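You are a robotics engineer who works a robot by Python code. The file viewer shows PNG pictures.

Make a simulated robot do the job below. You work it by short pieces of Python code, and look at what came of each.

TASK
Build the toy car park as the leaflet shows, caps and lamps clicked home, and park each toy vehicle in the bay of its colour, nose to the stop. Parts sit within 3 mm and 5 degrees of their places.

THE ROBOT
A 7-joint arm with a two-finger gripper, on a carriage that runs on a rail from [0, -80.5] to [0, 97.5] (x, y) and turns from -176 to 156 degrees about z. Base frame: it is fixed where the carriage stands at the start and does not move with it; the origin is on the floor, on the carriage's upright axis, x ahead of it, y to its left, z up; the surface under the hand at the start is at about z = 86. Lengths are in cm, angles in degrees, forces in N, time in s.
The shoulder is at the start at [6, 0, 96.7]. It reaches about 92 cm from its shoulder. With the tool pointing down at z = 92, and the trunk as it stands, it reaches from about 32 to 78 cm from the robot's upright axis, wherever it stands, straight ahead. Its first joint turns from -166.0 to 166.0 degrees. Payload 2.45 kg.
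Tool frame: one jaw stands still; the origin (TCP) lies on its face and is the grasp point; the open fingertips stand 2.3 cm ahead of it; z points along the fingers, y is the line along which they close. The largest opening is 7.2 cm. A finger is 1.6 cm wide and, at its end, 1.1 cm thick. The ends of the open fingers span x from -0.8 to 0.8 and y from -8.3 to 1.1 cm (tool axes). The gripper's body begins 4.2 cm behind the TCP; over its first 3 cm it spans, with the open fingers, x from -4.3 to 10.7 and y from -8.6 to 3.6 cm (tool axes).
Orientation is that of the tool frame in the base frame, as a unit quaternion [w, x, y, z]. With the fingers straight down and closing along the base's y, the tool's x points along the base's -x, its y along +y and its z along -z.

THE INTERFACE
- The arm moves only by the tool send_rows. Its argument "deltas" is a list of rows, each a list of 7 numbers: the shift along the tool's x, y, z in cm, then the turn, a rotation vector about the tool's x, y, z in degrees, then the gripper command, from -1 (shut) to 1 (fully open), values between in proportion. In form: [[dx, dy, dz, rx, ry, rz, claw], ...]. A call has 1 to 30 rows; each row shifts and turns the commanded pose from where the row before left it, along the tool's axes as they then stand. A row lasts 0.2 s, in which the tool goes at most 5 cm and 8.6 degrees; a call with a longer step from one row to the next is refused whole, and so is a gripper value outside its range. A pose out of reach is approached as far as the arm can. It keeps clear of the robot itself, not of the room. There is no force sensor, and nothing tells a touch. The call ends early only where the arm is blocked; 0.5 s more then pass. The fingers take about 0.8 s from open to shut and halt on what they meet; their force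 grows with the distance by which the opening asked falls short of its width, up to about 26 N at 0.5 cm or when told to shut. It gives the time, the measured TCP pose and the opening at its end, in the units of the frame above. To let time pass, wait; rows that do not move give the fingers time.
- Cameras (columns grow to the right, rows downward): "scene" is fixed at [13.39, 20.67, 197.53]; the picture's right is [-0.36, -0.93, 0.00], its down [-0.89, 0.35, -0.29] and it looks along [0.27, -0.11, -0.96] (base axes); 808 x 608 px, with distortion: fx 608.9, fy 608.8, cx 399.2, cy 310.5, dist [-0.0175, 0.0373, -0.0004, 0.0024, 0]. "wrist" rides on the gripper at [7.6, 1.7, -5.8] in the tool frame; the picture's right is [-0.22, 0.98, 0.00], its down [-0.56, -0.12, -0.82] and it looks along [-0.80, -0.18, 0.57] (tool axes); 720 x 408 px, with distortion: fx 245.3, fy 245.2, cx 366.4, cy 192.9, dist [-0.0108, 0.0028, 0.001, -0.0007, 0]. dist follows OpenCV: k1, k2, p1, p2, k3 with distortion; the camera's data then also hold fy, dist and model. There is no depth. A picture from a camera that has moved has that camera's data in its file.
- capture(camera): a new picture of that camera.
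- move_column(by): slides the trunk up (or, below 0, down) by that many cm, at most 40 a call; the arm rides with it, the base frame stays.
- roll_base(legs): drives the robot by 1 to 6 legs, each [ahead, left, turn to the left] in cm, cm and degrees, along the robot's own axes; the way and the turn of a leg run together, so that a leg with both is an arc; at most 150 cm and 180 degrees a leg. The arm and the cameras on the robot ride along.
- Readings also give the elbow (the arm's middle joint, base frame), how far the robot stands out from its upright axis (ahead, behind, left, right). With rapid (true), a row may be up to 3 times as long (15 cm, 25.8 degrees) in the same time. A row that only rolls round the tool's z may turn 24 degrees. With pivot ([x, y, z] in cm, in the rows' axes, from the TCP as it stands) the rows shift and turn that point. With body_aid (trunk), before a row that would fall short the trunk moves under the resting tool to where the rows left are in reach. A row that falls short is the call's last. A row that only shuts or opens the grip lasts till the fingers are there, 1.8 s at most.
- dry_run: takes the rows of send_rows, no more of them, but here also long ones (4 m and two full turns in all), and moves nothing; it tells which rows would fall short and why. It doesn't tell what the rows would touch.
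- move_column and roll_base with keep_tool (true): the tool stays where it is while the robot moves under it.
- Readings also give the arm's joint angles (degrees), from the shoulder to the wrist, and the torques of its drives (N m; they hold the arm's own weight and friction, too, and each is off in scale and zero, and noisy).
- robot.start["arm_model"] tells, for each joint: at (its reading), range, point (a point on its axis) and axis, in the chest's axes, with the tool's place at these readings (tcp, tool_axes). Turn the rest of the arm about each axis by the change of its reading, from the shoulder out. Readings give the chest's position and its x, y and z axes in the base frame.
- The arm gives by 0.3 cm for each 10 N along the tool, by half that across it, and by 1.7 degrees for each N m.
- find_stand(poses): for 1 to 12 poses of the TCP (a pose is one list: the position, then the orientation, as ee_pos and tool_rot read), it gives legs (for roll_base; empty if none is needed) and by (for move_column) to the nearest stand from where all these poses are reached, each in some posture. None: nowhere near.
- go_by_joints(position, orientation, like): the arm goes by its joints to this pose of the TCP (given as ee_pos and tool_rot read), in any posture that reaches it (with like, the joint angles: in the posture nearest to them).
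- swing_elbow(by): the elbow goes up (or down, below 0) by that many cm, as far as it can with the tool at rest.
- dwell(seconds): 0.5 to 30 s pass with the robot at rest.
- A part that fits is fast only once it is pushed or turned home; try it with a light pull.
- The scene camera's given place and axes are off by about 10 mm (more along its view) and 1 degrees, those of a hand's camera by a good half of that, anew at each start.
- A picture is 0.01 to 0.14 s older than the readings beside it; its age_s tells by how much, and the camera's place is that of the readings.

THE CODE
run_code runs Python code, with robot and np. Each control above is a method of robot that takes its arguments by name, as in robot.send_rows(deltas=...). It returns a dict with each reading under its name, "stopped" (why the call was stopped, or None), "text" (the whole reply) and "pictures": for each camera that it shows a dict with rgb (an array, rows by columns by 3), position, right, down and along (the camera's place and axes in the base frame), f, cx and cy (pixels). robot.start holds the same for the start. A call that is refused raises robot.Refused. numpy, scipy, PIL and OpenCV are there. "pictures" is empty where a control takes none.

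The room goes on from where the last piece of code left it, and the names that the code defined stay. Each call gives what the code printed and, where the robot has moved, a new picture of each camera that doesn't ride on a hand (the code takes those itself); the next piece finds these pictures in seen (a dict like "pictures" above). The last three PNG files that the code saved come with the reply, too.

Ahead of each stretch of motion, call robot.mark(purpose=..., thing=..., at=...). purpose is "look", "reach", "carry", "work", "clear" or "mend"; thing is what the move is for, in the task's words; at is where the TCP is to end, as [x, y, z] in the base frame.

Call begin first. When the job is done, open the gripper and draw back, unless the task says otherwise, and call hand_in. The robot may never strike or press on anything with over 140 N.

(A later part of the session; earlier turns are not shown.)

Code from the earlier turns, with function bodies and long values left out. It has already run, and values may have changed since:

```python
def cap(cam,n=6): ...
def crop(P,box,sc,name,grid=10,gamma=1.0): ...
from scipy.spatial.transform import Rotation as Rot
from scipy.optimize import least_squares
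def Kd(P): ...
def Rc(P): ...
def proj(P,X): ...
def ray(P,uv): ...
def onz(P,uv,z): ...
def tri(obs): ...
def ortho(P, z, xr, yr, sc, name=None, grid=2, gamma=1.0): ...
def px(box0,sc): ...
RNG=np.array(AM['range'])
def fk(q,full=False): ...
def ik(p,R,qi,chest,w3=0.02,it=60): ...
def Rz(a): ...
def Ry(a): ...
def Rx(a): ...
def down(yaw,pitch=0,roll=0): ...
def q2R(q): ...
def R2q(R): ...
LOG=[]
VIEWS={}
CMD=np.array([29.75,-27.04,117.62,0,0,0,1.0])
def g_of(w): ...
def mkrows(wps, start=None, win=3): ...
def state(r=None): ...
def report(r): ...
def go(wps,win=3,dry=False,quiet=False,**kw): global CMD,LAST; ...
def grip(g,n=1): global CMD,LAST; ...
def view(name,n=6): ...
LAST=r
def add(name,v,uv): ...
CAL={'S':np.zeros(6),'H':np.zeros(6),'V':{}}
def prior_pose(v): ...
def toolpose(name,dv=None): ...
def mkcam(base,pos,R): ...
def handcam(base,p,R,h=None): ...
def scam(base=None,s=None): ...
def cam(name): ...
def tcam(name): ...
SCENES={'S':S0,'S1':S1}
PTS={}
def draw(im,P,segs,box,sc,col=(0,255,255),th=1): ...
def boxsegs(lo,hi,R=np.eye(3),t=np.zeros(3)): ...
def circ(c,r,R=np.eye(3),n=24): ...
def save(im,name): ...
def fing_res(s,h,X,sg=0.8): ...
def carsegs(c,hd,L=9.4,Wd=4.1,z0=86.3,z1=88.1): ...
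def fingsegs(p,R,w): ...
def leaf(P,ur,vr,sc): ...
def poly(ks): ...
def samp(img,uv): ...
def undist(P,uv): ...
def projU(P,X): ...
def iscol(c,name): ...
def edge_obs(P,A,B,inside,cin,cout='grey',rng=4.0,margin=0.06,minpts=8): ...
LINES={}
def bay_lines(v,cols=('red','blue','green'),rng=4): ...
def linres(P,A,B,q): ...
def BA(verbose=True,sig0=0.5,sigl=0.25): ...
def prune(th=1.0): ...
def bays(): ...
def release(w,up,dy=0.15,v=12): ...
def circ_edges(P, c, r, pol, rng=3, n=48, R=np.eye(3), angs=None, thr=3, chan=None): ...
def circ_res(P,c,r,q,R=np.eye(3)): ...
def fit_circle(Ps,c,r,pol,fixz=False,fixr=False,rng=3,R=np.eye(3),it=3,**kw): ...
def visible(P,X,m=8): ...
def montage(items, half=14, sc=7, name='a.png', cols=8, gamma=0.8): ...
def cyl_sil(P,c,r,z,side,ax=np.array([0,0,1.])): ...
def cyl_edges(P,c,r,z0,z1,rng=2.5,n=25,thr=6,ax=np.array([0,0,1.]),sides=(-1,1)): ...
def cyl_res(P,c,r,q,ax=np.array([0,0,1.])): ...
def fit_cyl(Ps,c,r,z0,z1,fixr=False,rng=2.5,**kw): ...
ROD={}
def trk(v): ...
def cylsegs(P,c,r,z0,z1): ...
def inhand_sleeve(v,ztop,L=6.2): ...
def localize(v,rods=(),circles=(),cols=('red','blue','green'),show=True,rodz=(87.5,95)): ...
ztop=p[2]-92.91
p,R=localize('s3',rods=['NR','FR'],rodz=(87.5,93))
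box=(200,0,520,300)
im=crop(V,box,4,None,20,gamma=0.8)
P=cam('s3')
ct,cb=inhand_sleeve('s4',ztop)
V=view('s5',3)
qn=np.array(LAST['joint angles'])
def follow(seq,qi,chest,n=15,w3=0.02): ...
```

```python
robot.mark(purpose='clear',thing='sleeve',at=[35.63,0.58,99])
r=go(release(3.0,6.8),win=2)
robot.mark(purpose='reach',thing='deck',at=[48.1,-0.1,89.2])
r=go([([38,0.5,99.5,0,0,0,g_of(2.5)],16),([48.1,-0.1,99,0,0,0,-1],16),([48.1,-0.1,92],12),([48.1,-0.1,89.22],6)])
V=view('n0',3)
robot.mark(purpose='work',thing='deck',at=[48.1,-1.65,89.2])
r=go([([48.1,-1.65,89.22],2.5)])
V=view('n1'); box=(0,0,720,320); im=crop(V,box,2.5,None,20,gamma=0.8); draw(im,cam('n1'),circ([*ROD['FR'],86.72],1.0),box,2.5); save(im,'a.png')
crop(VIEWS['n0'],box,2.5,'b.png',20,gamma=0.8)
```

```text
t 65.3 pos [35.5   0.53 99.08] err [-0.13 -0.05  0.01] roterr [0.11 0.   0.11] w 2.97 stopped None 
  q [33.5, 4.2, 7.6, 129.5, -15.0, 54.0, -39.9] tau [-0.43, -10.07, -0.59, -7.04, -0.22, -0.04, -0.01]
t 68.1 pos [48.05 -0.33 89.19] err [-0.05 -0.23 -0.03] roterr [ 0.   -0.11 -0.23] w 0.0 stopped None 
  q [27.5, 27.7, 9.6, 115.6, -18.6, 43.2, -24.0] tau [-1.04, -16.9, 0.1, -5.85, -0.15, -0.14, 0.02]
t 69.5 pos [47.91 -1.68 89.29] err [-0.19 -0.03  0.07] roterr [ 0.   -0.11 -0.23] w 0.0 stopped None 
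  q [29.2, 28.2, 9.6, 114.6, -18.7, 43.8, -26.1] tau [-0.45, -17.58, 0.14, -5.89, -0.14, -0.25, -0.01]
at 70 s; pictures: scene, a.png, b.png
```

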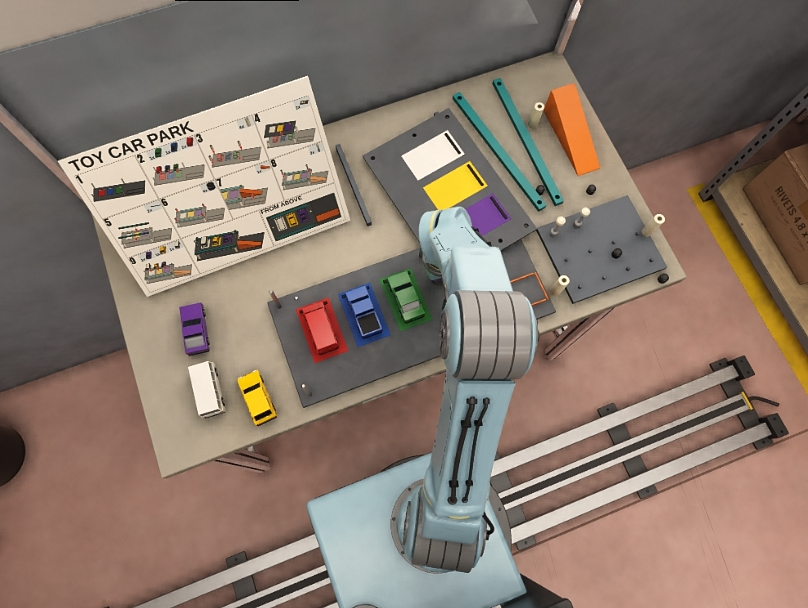

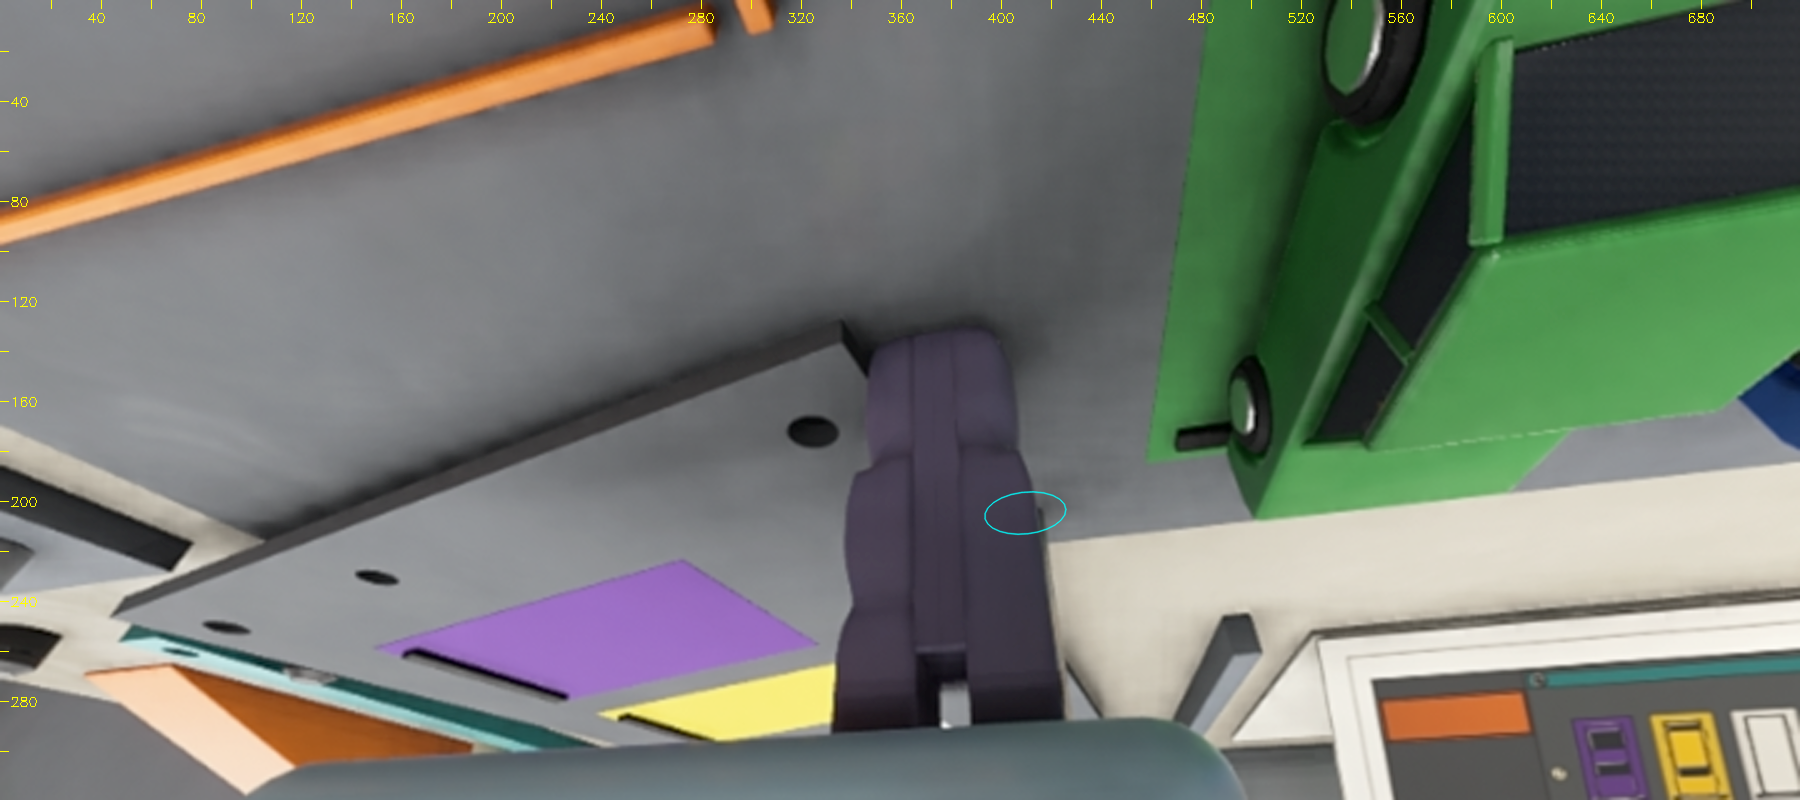

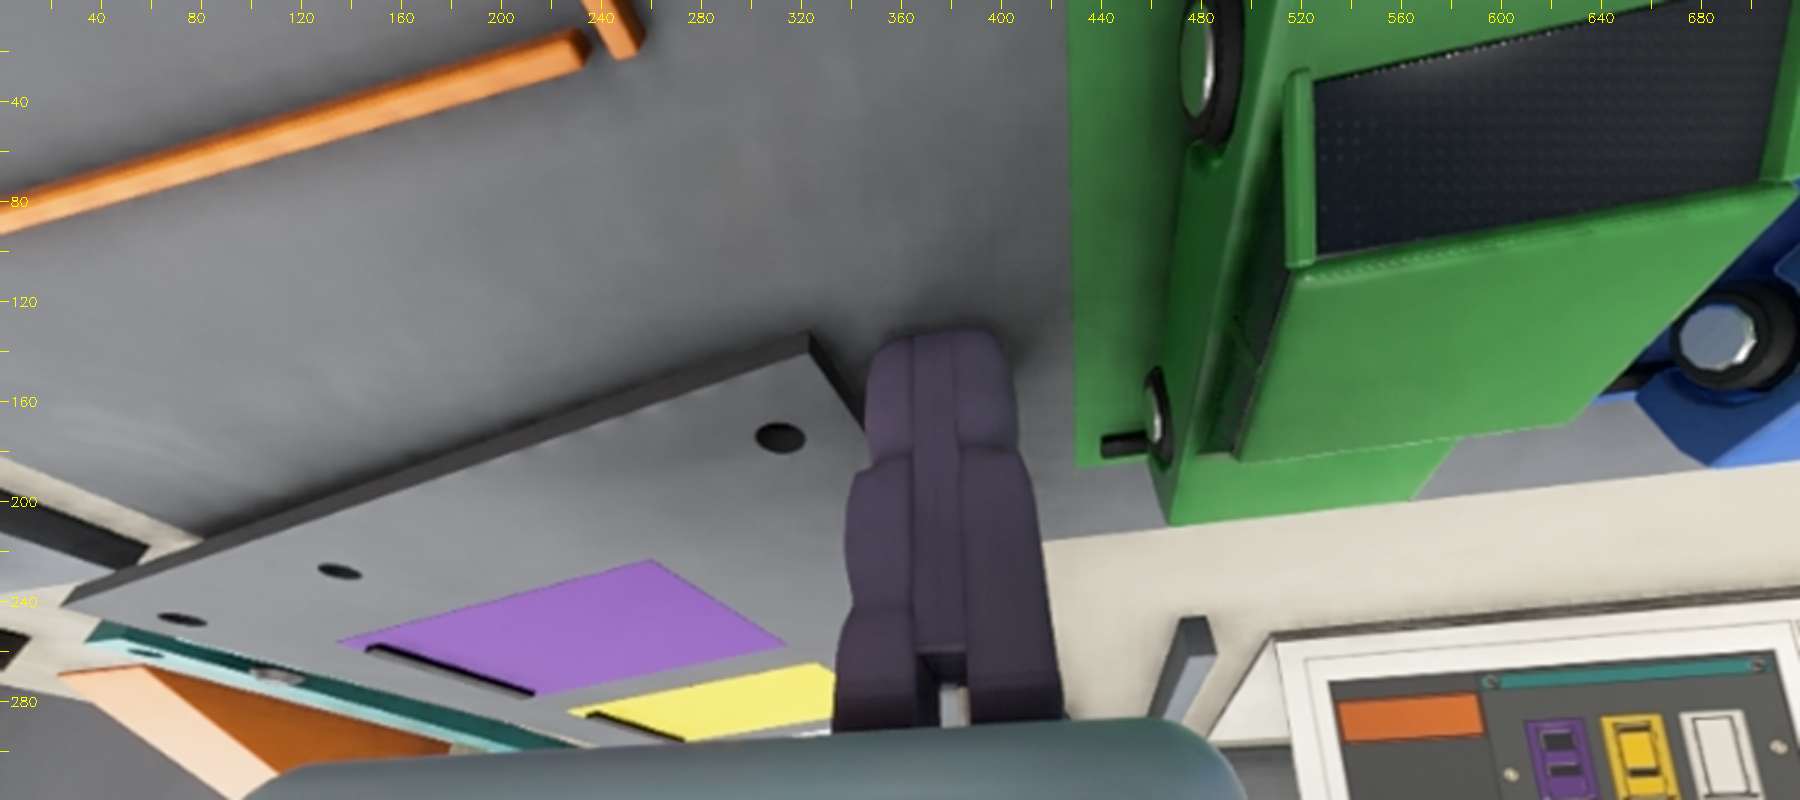

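```python
DHOLE={'dh_NL':(-9,-14.5,.45),'dh_NR':(9,-14.5,.45),'dh_FL':(-9,14.5,.45),'dh_FR':(9,14.5,.45),'dh_NM':(3,-14.5,.4),'dh_FM':(1,14.5,.4)}
def kabsch(A,B):
    A=np.array(A,float);B=np.array(B,float); a=A.mean(0);b=B.mean(0); U,_,Vt=np.linalg.svd((B-b).T@(A-a)); D=np.diag([1,1,np.linalg.det(U@Vt)]); R=U@D@Vt; return R,b-R@a
ks=list(DHOLE)[:4]; Rd,td=kabsch([[*DHOLE[k][:2],0] for k in ks],[PTS[k] for k in ks])
for k in list(DHOLE)+['dc_NL','dc_NR','dc_FL','dc_FR']: print(k,Rd.T@(PTS[k]-td))
DBAY={'purple':-8.5,'yellow':0,'white':8.5}
def dbay(c): y=DBAY[c]; return np.array([[7.4,y+3.3,0],[7.4,y-3.3,0],[-3.8,y-3.3,0],[-3.8,y+3.3,0]])
def deck_meas(P,R,t,rng=3,holes=None,cols=('purple','yellow','white')):
    L=[];C=[]
    for c in cols:
        B_=dbay(c)
        for i in range(4):
            a,b=B_[i],B_[(i+1)%4]; o=edge_obs(P,R@a+t,R@b+t,R@B_.mean(0)+t,c,rng=rng)
            if o: L.append((a,b,o[0],o[1],c+str(i)))
    for k in (DHOLE if holes is None else holes):
        x,y,r=DHOLE[k]; c=np.array([x,y,0.])
        if visible(P,R@c+t,4):
            q=circ_edges(P,R@c+t,r,-1,rng,n=24,R=R,thr=6)
            if len(q)>=16: C.append((c,r,q,k))
    return L,C
def deck_fit(Ps,R,t,rng=3,it=2,prior=(1,1,1,3,3,3),extra=None,show=True,**kw):
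    R0,t0=R.copy(),t.copy(); x=np.zeros(6)
    pose=lambda x:(Rot.from_rotvec(np.radians(x[3:])).as_matrix()@R0,t0+x[:3])
    for k in range(it):
        Ms=[deck_meas(P,*pose(x),rng if k==0 else 2,**kw) for P in Ps]
        def fn(x):
            R,t=pose(x); out=[x/np.array(prior)]
            for P,(L,C) in zip(Ps,Ms):
                out+=[linres(P,R@a+t,R@b+t,q)/(0.2*max(1,np.sqrt(30/n))) for a,b,q,n,_ in L]+[circ_res(P,R@c+t,r,q,R)/0.6 for c,r,q,_ in C]
            if extra: out.append(extra(R,t))
            return np.concatenate(out)
        s=least_squares(fn,x,loss='cauchy',f_scale=2); x=s.x
    R,t=pose(x)
    if show:
        print('deck t',t,'rpy',Rot.from_matrix(R).as_euler('xyz',degrees=True),'sd',np.sqrt(np.diag(np.linalg.inv(s.jac.T@s.jac))).round(3),'rms',np.sqrt(np.mean(s.fun**2)).round(2),[(len(L),len(C)) for L,C in Ms])
        if show>1:
            for P,(L,C) in zip(Ps,Ms): print([(nm,linres(P,R@a+t,R@b+t,q).round(1).tolist()) for a,b,q,n,nm in L],[(k,round(float(np.median(np.abs(circ_res(P,R@c+t,r,q,R)))),2)) for c,r,q,k in C])
    return R,t
def decksegs(R,t,th=0.5):
    s=boxsegs((-10.5,-16,-th),(10.5,16,0),R,t)
    for c in DBAY: B_=dbay(c)@R.T+t; s+=[(B_[i],B_[(i+1)%4]) for i in range(4)]
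    for x,y,r in DHOLE.values(): s+=circ(R@np.array([x,y,0])+t,r,R,12)
    return s
Rd,td=deck_fit([cam(v) for v in('S','w0','w1','w2','s0','g3','b5')],Rd,td,show=2); DECK0=(Rd,td)
localize('n0',cols=('green',)); localize('n1',cols=('green',))
SCENES['S3']=cap('scene',8)
R1=Rz(2.2)@Rd; t1=td+np.array([0.0,-0.4,0])
R1,t1=deck_fit([cam('S3'),cam('n1')],R1,t1,rng=5,it=3,show=2)
print('rod in deck frame',R1.T@(np.array([*ROD['FR'],87.3])-t1))
box=(0,100,420,300); im=crop(VIEWS['n1'],box,4,None,20,gamma=0.8); draw(im,cam('n1'),decksegs(R1,t1),box,4); save(im,'a.png')
```

```text
dh_NL [ -9.   -14.49   0.  ]
dh_NR [  9.   -14.48  -0.  ]
dh_FL [-8.98 14.49 -0.  ]
dh_FR [ 8.98 14.48  0.  ]
dh_NM [  2.99 -14.49   0.  ]
dh_FM [ 1.01 14.51  0.01]
dc_NL [-10.48 -16.2   -0.02]
dc_NR [ 10.44 -16.17  -0.11]
dc_FL [-10.48  16.06  -0.09]
dc_FR [10.48 16.21 -0.12]
deck t [ 64.31 -10.23  87.84] rpy [ -0.45  -3.23 -82.08] sd [0.01 0.01 0.01 0.03 0.02 0.02] rms 0.5 [(12, 6), (12, 6), (10, 5), (9, 6), (8, 5), (9, 5), (6, 4)]
[('purple0', [-0.4, -0.3]), ('purple1', [0.0, -0.1]), ('purple2', [-0.1, -0.1]), ('purple3', [0.0, 0.0]), ('yellow0', [-0.6, -0.4]), ('yellow1', [-0.2, -0.1]), ('yellow2', [-0.2, -0.2]), ('yellow3', [0.0, -0.1]), ('white0', [-0.3, -0.2]), ('white1', [-0.2, -0.2]), ('white2', [-0.2, -0.2]), ('white3', [0.0, 0.0])] [('dh_NL', 0.11), ('dh_NR', 0.12), ('dh_FL', 0.12), ('dh_FR', 0.15), ('dh_NM', 0.11), ('dh_FM', 0.15)]
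[('purple0', [-0.4, -0.1]), ('purple1', [0.1, 0.0]), ('purple2', [-0.1, 0.1]), ('purple3', [-0.1, -0.1]), ('yellow0', [-0.5, -0.6]), ('yellow1', [-0.2, -0.1]), ('yellow2', [-0.3, -0.1]), ('yellow3', [-0.3, -0.3]), ('white0', [-0.4, -0.7]), ('white1', [-0.2, -0.2]), ('white2', [-0.2, -0.2]), ('white3', [-0.3, -0.3])] [('dh_NL', 0.14), ('dh_NR', 0.1), ('dh_FL', 0.18), ('dh_FR', 0.2), ('dh_NM', 0.17), ('dh_FM', 0.22)]
[('purple0', [-0.3, -0.0]), ('purple1', [-0.1, -0.0]), ('purple2', [-0.1, 0.0]), ('purple3', [-0.1, 0.1]), ('yellow1', [-0.2, -0.1]), ('yellow2', [-0.0, -0.1]), ('yellow3', [-0.1, -0.4]), ('white1', [-0.2, -0.2]), ('white2', [-0.1, -0.0]), ('white3', [-0.3, -0.2])] [('dh_NL', 0.14), ('dh_NR', 0.21), ('dh_FL', 0.15), ('dh_NM', 0.2), ('dh_FM', 0.18)]
[('purple2', [0.2, 0.1]), ('purple3', [-0.2, -0.1]), ('yellow0', [0.5, 0.2]), ('yellow1', [-0.3, -0.1]), ('yellow2', [-0.1, -0.1]), ('yellow3', [-0.3, -0.3]), ('white1', [-0.3, -0.1]), ('white2', [-0.0, -0.1]), ('white3', [-0.3, -0.3])] [('dh_NL', 0.23), ('dh_NR', 0.15), ('dh_FL', 0.19), ('dh_FR', 0.26), ('dh_NM', 0.12), ('dh_FM', 0.18)]
[('purple1', [0.0, 0.1]), ('purple2', [0.1, 0.0]), ('purple3', [-0.0, -0.1]), ('yellow1', [-0.1, -0.2]), ('yellow2', [-0.1, -0.2]), ('yellow3', [-0.2, -0.2]), ('white1', [-0.3, -0.2]), ('white3', [-0.2, -0.2])] [('dh_NL', 0.05), ('dh_NR', 0.15), ('dh_FR', 0.19), ('dh_NM', 0.03), ('dh_FM', 0.31)]
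[('purple1', [0.2, -0.1]), ('purple2', [-0.0, 0.2]), ('purple3', [-0.2, -0.1]), ('yellow1', [-0.2, -0.0]), ('yellow2', [-0.0, -0.1]), ('yellow3', [-0.3, -0.5]), ('white1', [-0.2, -0.2]), ('white2', [0.0, -0.1]), ('white3', [-0.3, -0.3])] [('dh_NL', 0.13), ('dh_NR', 0.13), ('dh_FL', 0.29), ('dh_NM', 0.05), ('dh_FM', 0.34)]
[('purple1', [0.0, -0.1]), ('purple2', [0.0, -0.0]), ('purple3', [-0.1, -0.1]), ('yellow1', [-0.2, -0.1]), ('white2', [0.0, -0.1]), ('white3', [-0.4, -0.3])] [('dh_NL', 0.05), ('dh_FL', 0.16), ('dh_NM', 0.17), ('dh_FM', 0.29)]
n0 lines 2 rods [] circ [] dv [ 0.    0.04  0.01 -0.    0.   -0.03] sd [0.05 0.01 0.04 0.1  0.1  0.07] track [-0.05 -0.11  0.02] [-0.01 -0.1  -0.23] rms 0.62
n1 lines 2 rods [] circ [] dv [ 0.   -0.06 -0.01 -0.   -0.   -0.  ] sd [0.05 0.01 0.04 0.1  0.1  0.07] track [-0.19 -0.08  0.03] [ 0.06 -0.1  -0.25] rms 0.38
deck t [ 64.34 -10.5   87.88] rpy [ -0.52  -3.24 -80.  ] sd [0.01 0.01 0.01 0.05 0.04 0.04] rms 0.64 [(11, 5), (5, 3)]
[('purple0', [-0.4, -0.2]), ('purple1', [0.1, 0.2]), ('purple3', [0.0, -0.2]), ('yellow0', [-0.6, -0.4]), ('yellow1', [-0.2, 0.1]), ('yellow2', [-0.1, -0.1]), ('yellow3', [-0.1, -0.1]), ('white0', [-0.4, -0.3]), ('white1', [-0.2, -0.1]), ('white2', [-0.1, -0.1]), ('white3', [-0.0, 0.0])] [('dh_NR', 0.14), ('dh_FL', 0.11), ('dh_FR', 0.08), ('dh_NM', 0.08), ('dh_FM', 0.21)]
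[('purple1', [0.4, -0.1]), ('purple2', [0.9, -0.1]), ('purple3', [-0.1, -0.1]), ('yellow1', [-0.2, -0.2]), ('yellow3', [-0.2, -0.5])] [('dh_NL', 0.21), ('dh_NR', 0.11), ('dh_NM', 0.11)]
rod in deck frame [-11.73  -8.85  -0.  ]
at 70 s; pictures: a.png
```

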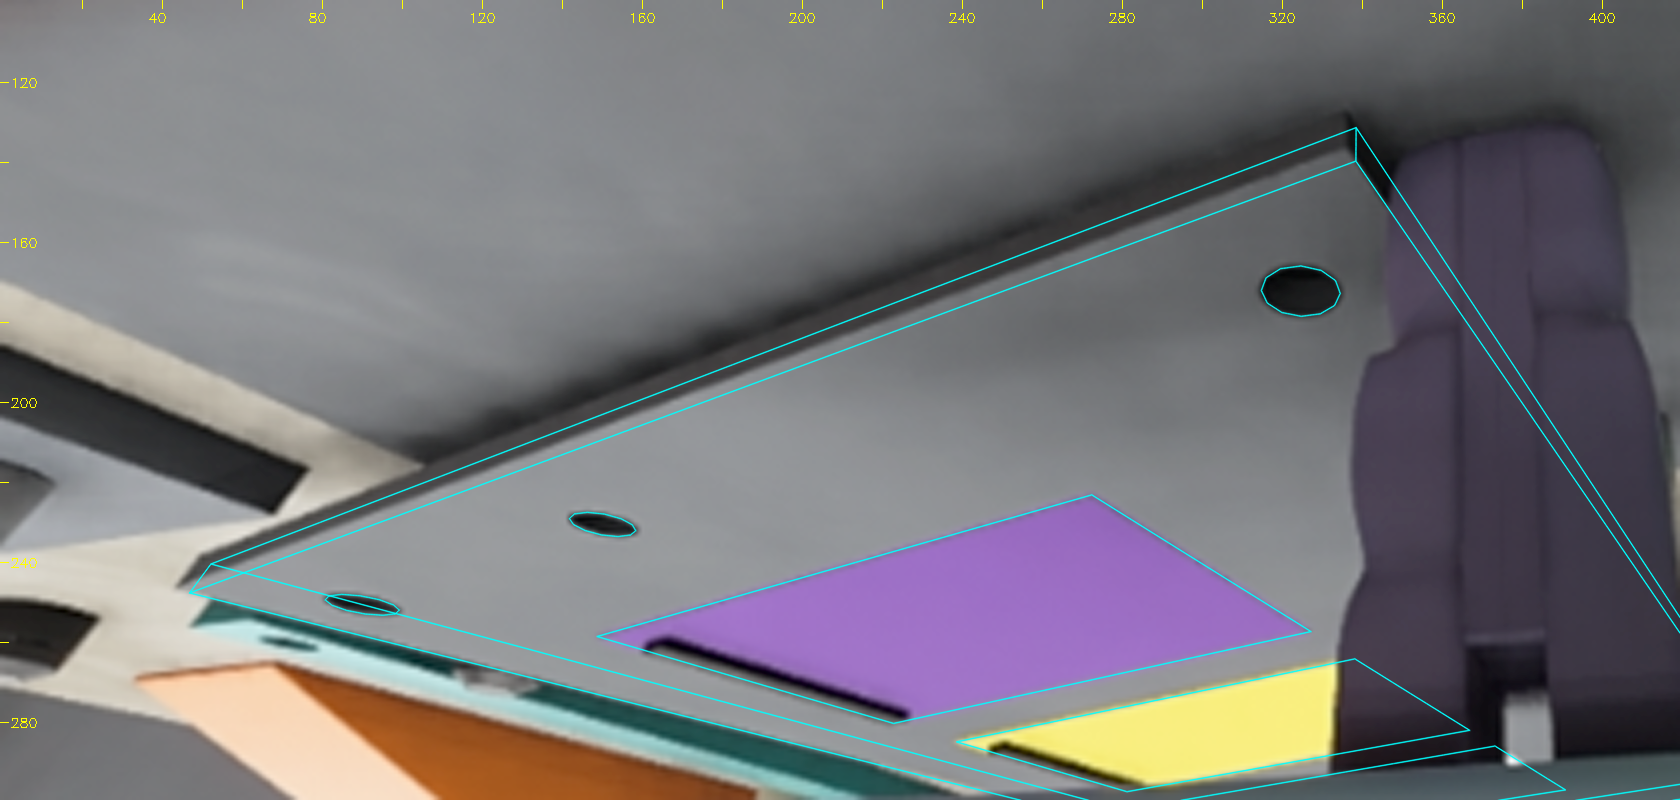

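```python
DECK1=(R1,t1)
s=PTS['sl2']
robot.mark(purpose='reach',thing='sleeve',at=[s[0],s[1]+1.15,91.45])
r=go([([48.1,-1.4,90],6),([48.1,-1.4,94],14),([46,-6,97.5,0,0,0,g_of(1.5)],20),([s[0]+.5,s[1]+2,97.5,0,0,0,g_of(3.1)],20),([s[0]+0.04,s[1]+1.15,95.2],10)])
V=view('t0'); P=cam('t0'); print(fit_circle([P],s,0.44,-1,fixz=True)); 
box=(0,0,720,320); im=crop(V,box,2.5,None,20,gamma=0.8); draw(im,P,decksegs(R1,t1)+cylsegs(P,s,1.0,85.9,92.11),box,2.5); save(im,'a.png')
```

```text
t 72.1 pos [ 37.77 -21.33  95.18] err [-0.1  -0.09 -0.02] roterr [ 0.   -0.23  0.11] w 3.13 stopped None 
  q [53.1, 26.0, 5.5, 104.7, -18.5, 57.7, -61.5] tau [-1.03, -17.7, -0.45, -6.92, -0.18, -0.25, 0.08]
(array([ 37.77, -22.43,  92.11]), np.float64(0.4468492195107954), [(48, 0.11)])
at 72 s; pictures: scene, a.png
```

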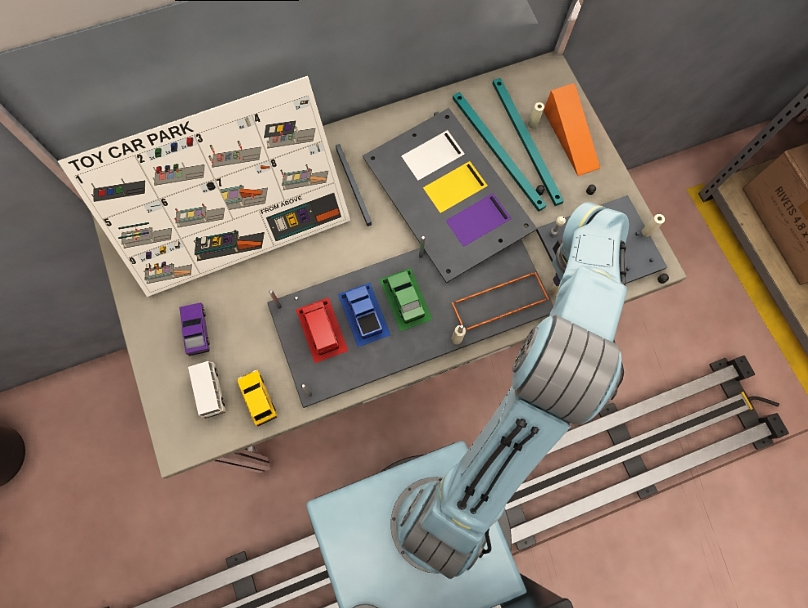

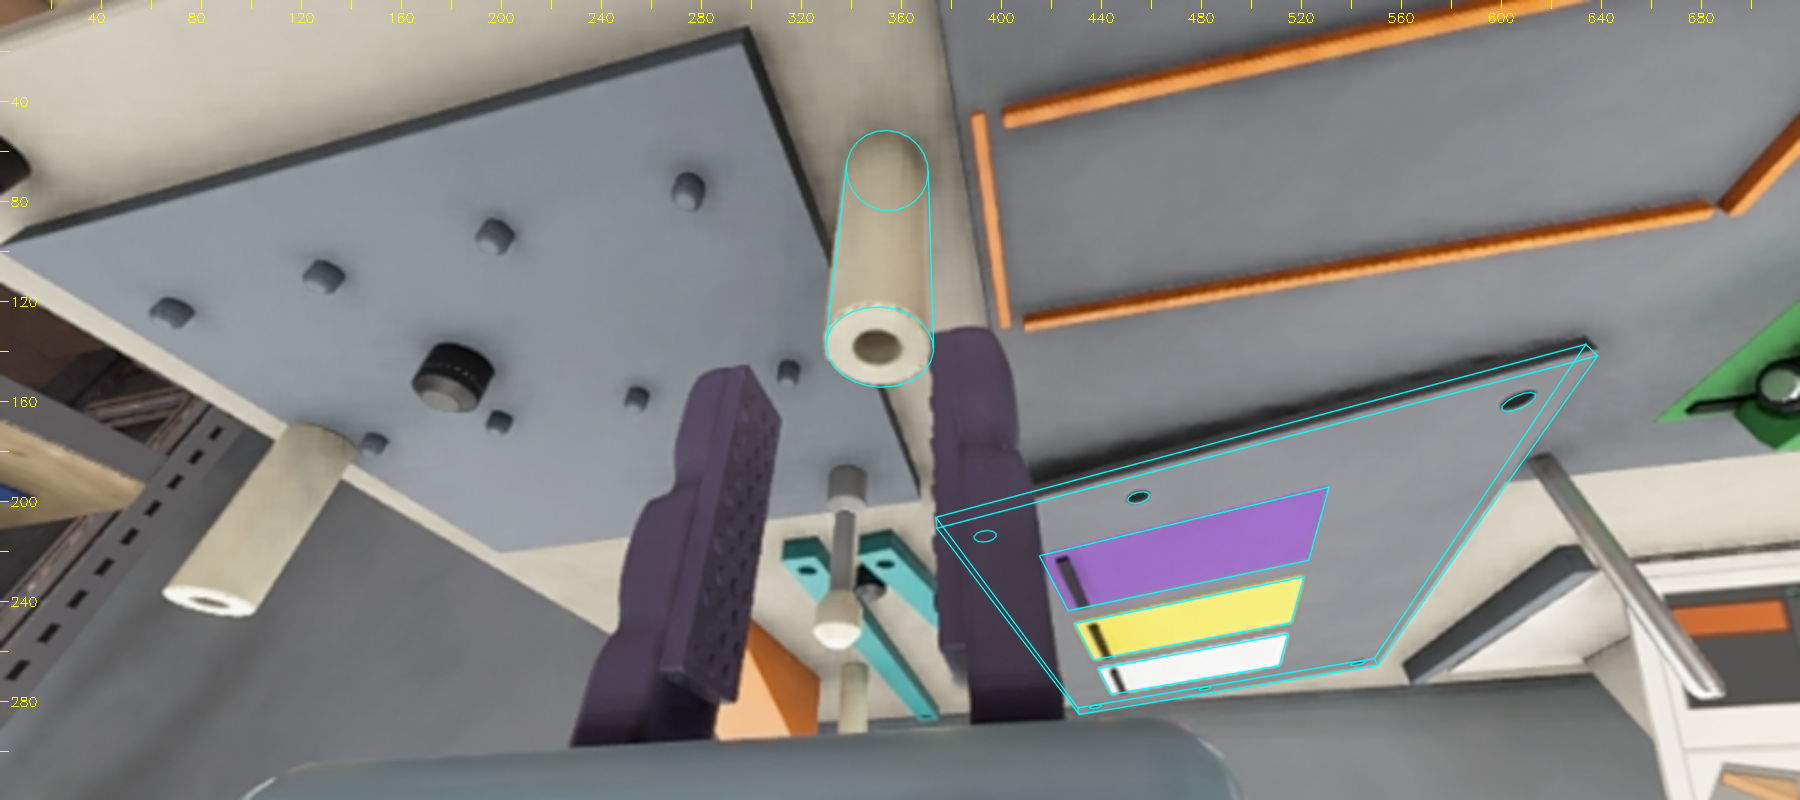

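```python
def sleeve_to(tag,rod,top_z,via=None,cols=('red','blue','green'),vis=None):
    V=view(tag+'2',3); p,R=toolpose(tag+'2'); global ztop
    ztop=(CMD[2]-0.04)-top_z; ct,cb=inhand_sleeve(tag+'2',ztop)
    c=ROD[rod]; off=down(*CMD[3:6]*0+np.array([YAW,0,0]))@np.array([cb[0],-0.97,0]); tx,ty=c[0]-off[0]+0.05,c[1]-off[1]; zt=96.1+ztop+6.2
    robot.mark(purpose='carry',thing='sleeve',at=[tx,ty,92.91+ztop])
    p0=CMD[:3].copy(); d=np.array([tx,ty])-p0[:2]; d/=np.linalg.norm(d)
    wp=[([p0[0],p0[1],p0[2]+5],14),([p0[0]+4*d[0],p0[1]+4*d[1],104.5],18)]+(via or [])+[([tx-1.5*d[0],ty-1.5*d[1],104.5,YAW],22),([tx,ty,zt+1.2],10),([tx,ty,zt],4)]
    go(wp); return sleeve_check(tag+'3',rod,cols,vis)
def sleeve_check(v,rod,cols=('red','blue','green'),vis=None):
    V=view(v); p,R=localize(v,rods=vis or [rod],rodz=(87.5,93),cols=cols); ct,cb=inhand_sleeve(v,ztop)
    e=(p+R@cb)[:2]-ROD[rod]; print('bottom at',p+R@cb,'top',p+R@ct,'rod',ROD[rod],'err',e)
    box=(100,0,620,300); im=crop(V,box,3,None,20,gamma=0.8); P=cam(v); draw(im,P,cylsegs(P,ROD[rod],0.39,86.72,95.6)+bays(),box,3); draw(im,tcam(v),circ(cb,1.0)+circ(ct,0.44),box,3,(255,0,255)); save(im,'a.png'); return e
YAW=0
r=go([([37.87,-21.24,91.47],7)]); r=grip(-1)
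e=sleeve_to('t','NL',92.11)
```

```text
t 73.4 pos [ 37.66 -21.32  91.43] err [-0.21 -0.08 -0.04] roterr [ 0.11 -0.11  0.  ] w 3.13 stopped None 
  q [52.8, 29.2, 5.2, 107.1, -17.0, 51.1, -59.1] tau [-0.94, -18.64, -0.21, -6.64, -0.1, -0.26, 0.01]
t 74.2 pos [ 37.67 -21.33  91.43] err [-0.2  -0.09 -0.04] roterr [ 0.11 -0.11  0.  ] w 1.87 stopped None 
  q [52.8, 29.2, 5.2, 107.1, -17.0, 51.1, -59.1] tau [-0.55, -18.15, 0.03, -6.57, -0.14, -0.15, -0.02]
top [-0.02 -0.91 -0.68] 0.448 [(47, 0.28)] bottom [-0.11 -0.97  5.52] [(17, 0.3)] side [-0.09 -0.99] [(37, 0.03, 0.1)]
t 78.6 pos [ 35.31  29.54 101.58] err [-0.16  0.07 -0.04] roterr [ 0.11 -0.23  0.  ] w 1.87 stopped None 
  q [11.7, 2.3, 38.9, 127.2, -17.8, 59.5, 12.4] tau [-0.78, -7.35, -0.23, -7.08, -0.08, -0.04, 0.02]
t3 lines 8 rods [39] circ [] dv [-0.03  0.02  0.03 -0.02  0.01 -0.05] sd [0.04 0.01 0.04 0.07 0.09 0.06] track [-0.14  0.05 -0.04] [ 0.1  -0.19 -0.1 ] rms 0.31
top [-0.01 -0.94 -0.68] 0.424 [(48, 0.16)] bottom [-0.04 -0.95  5.52] [(30, 0.06)] side [ 0.02 -0.94] [(43, 0.0, 0.1)]
bottom at [35.39 28.58 96.06] top [ 35.34  28.58 102.26] rod [35.53 28.5 ] err [-0.14  0.08]
at 79 s; pictures: scene, a.png
```

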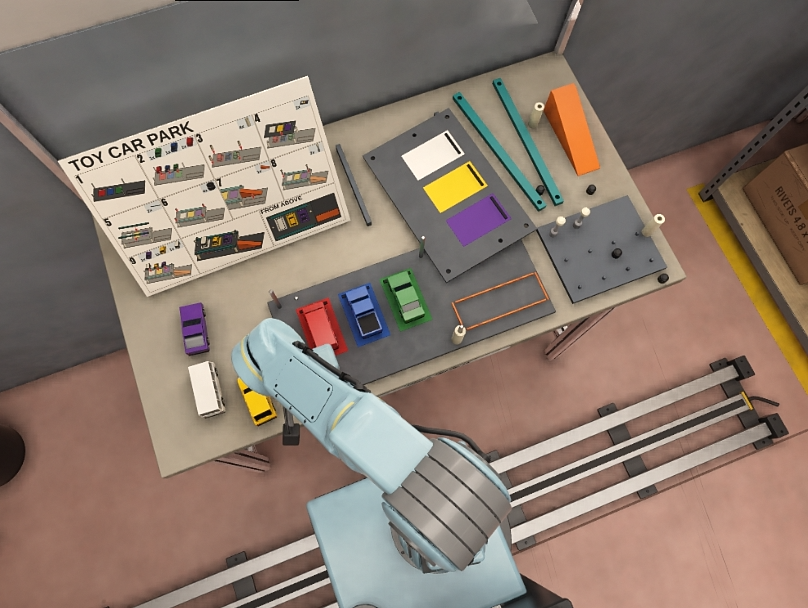

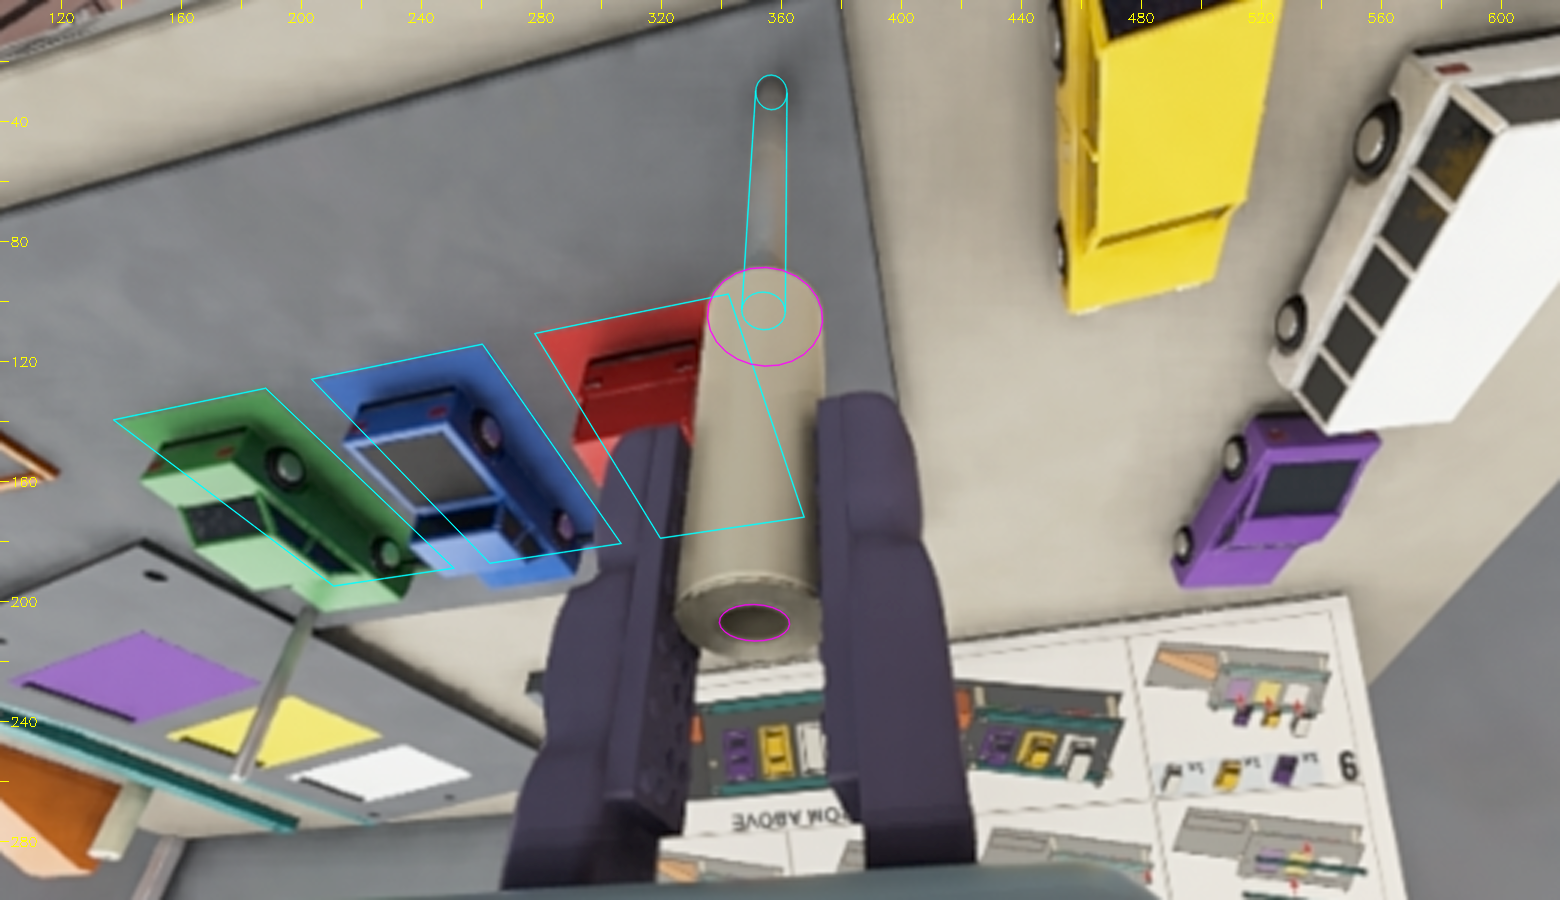

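```python
def thread(e,tag):
    x,y,z=CMD[0]-e[0],CMD[1]-e[1],CMD[2]
    r=go([([x,y,z-0.2],1.0,40,0.3),([x,y,z-1.6],2.5)])
    ok=(r['ee_pos'][2]-CMD[2]<0.2) and not r['stopped']
    V=view(tag+'4',3); ct,cb=inhand_sleeve(tag+'4',ztop)
    if not ok or abs(ct[0])>0.3: print('CHECK'); return False
    r=go([([x,y,92.91+ztop+0.8],7),([x,y,92.91+ztop+0.0],3)])
    V=view(tag+'5',3); crop(V,(100,0,620,300),2.5,'a.png',20,gamma=0.8)
    if r['ee_pos'][2]-CMD[2]>0.3: print('CHECK'); return False
    robot.mark(purpose='clear',thing='sleeve',at=[x,y,99.5])
    go(release(3.1,7.2),win=2); return True
thread(e,'t')
# measure the other two sleeves
for k,s0_,vs in(('sl3',(42.6,-45.3,92.1),['S3','w0','w1','t0']),('sl4',(72.3,-33.6,92.1),['S3','S','w1'])):
    P=cam('S3'); uv={'sl3':(658.5,217.5),'sl4':(539,105.3)}[k]; s0_=onz(P,np.array(uv),92.11)
    c,r,i=fit_circle([cam(v) for v in vs],s0_,0.43,-1,fixz=False,fixr=True); print(k,s0_,c,i); PTS[k]=c
```

```text
t 80.3 pos [ 35.48  29.42 100.03] err [-0.14  0.03  0.01] roterr [ 0.11 -0.11  0.  ] w 1.87 stopped None 
  q [16.9, 4.6, 44.8, 128.8, -19.1, 56.0, 16.0] tau [-1.28, -7.11, -0.36, -6.87, -0.14, -0.12, 0.02]
top [-0.01 -0.94 -0.68] 0.422 [(48, 0.15)] bottom [-0.04 -0.95  5.52] [(30, 0.04)] side [ 0.02 -0.94] [(43, 0.03, 0.1)]
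t 82.3 pos [35.47 29.32 92.25] err [-0.15 -0.07  0.02] roterr [ 0.11 -0.23  0.  ] w 1.87 stopped None 
  q [9.1, 15.0, 39.9, 135.6, -27.4, 39.3, 34.2] tau [-0.52, -10.51, 0.93, -5.15, -0.13, -0.02, 0.01]
t 84.6 pos [35.44 29.6  99.44] err [-0.18  0.06  0.01] roterr [ 0.11 -0.11  0.  ] w 3.03 stopped None 
  q [15.0, 5.4, 43.6, 129.3, -19.5, 54.7, 17.5] tau [-1.09, -7.32, -0.05, -6.66, -0.23, -0.09, 0.04]
sl3 [ 42.81 -44.9   92.11] [ 42.36 -44.34  93.11] [(48, 0.12), (48, 0.2), (48, 0.29), (48, 0.17)]
sl4 [ 73.63 -34.03  92.11] [ 73.47 -34.02  92.12] [(48, 0.13), (48, 0.13), (48, 0.13)]
at 85 s; pictures: scene, a.png
```

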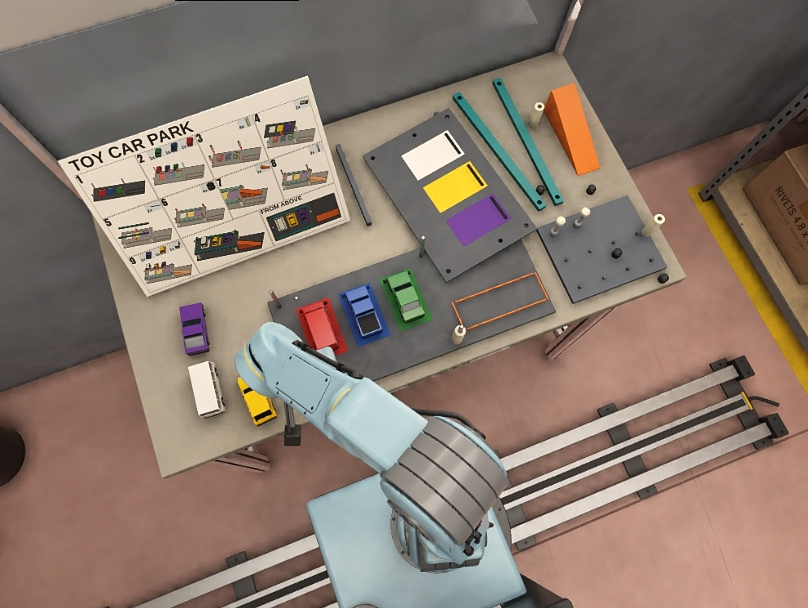

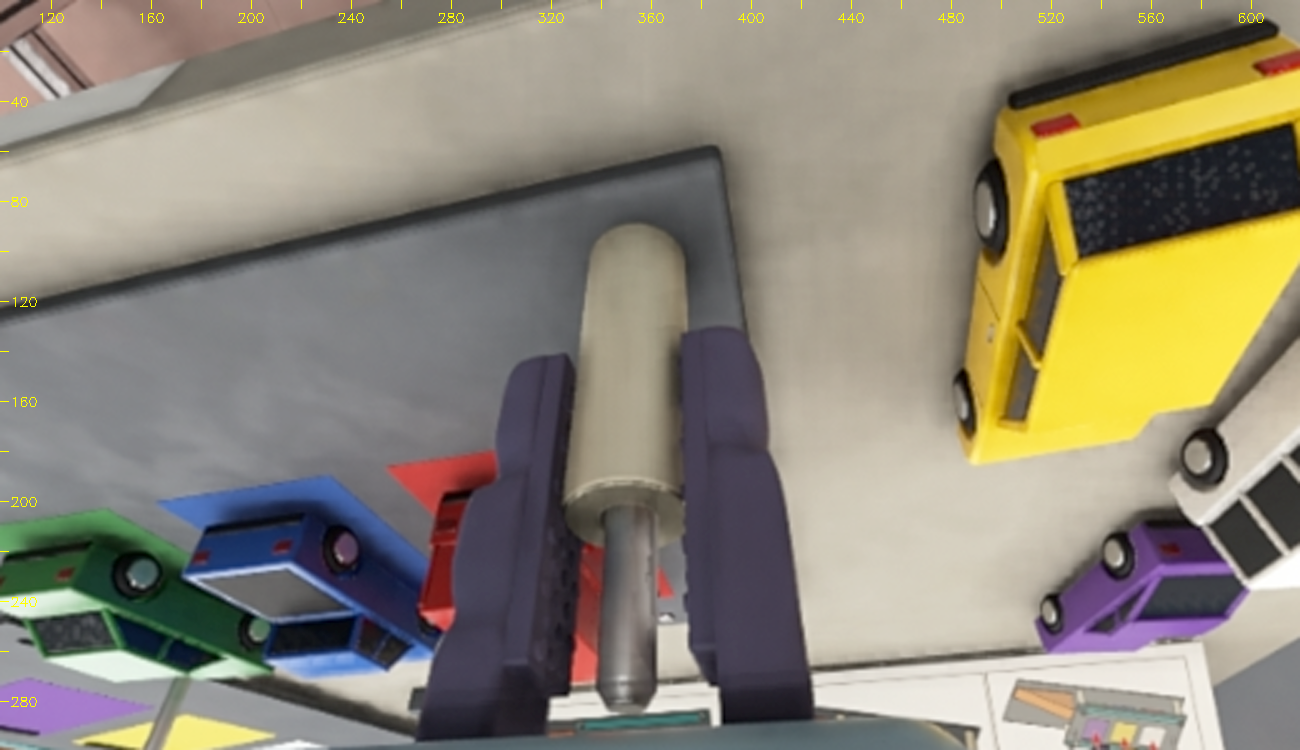

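```python
def skel(r):
    q=np.array(r['joint angles']); ch=np.array(r['chest position']); p,R,pts,axs=fk(q,True); pts=pts+ch; p=p+ch; wc=pts[5]
    segs=[(pts[1],pts[3]),(pts[3],pts[4]),(pts[4],wc),(wc,p)]
    return segs,wc,axs,p,R
SCENES['S4']=cap('scene',6)
ims=[]
for nm,r in(('S',robot.start),('S4',LAST),('S1',[l[1] for l in LOG if abs(l[1]['t']-7.5)<0.06][0]),('S2',[l[1] for l in LOG if abs(l[1]['t']-54.7)<0.06][0])):
    P=cam(nm); segs,wc,axs,p,R=skel(r); u=proj(P,wc).astype(int); box=(max(0,u[0]-90),u[1]-70,max(0,u[0]-90)+170,u[1]+100); im=crop(P,box,4.5,None,0)
    draw(im,P,segs,box,4.5,(255,0,0)); draw(im,P,[(wc-8*axs[5],wc+8*axs[5])],box,4.5,(0,160,0)); draw(im,P,circ(wc+8*axs[5],0.4),box,4.5,(0,160,0))
    Rv=Rc(P); draw(im,P,circ(wc,6,Rv),box,4.5,(255,0,255)); draw(im,P,boxsegs((-2.5,-8.6,-9),(2.5,2.6,-4.2),R,p),box,4.5,(255,255,0)); ims.append(im)
save(np.vstack([np.hstack(ims[:2]),np.hstack(ims[2:])]),'a.png')
```

```text
Traceback (most recent call last):
  File "code44", line 12, in <module>
    save(np.vstack([np.hstack(ims[:2]),np.hstack(ims[2:])]),'a.png')
         ~~~~~~~~~^^^^^^^^^^^^^^^^^^^^^^^^^^^^^^^^^^^^^^^^^
ValueError: all the input array dimensions except for the concatenation axis must match exactly, but along dimension 1, the array at index 0 has size 1494 and the array at index 1 has size 1530
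at 85 s; pictures: none, as the robot has not moved
```

```python
ims=[np.pad(i,((0,765-i.shape[0]),(0,765-i.shape[1]),(0,0))) for i in ims]
save(np.vstack([np.hstack(ims[:2]),np.hstack(ims[2:])]),'a.png')
```

```text
at 85 s; pictures: a.png
```

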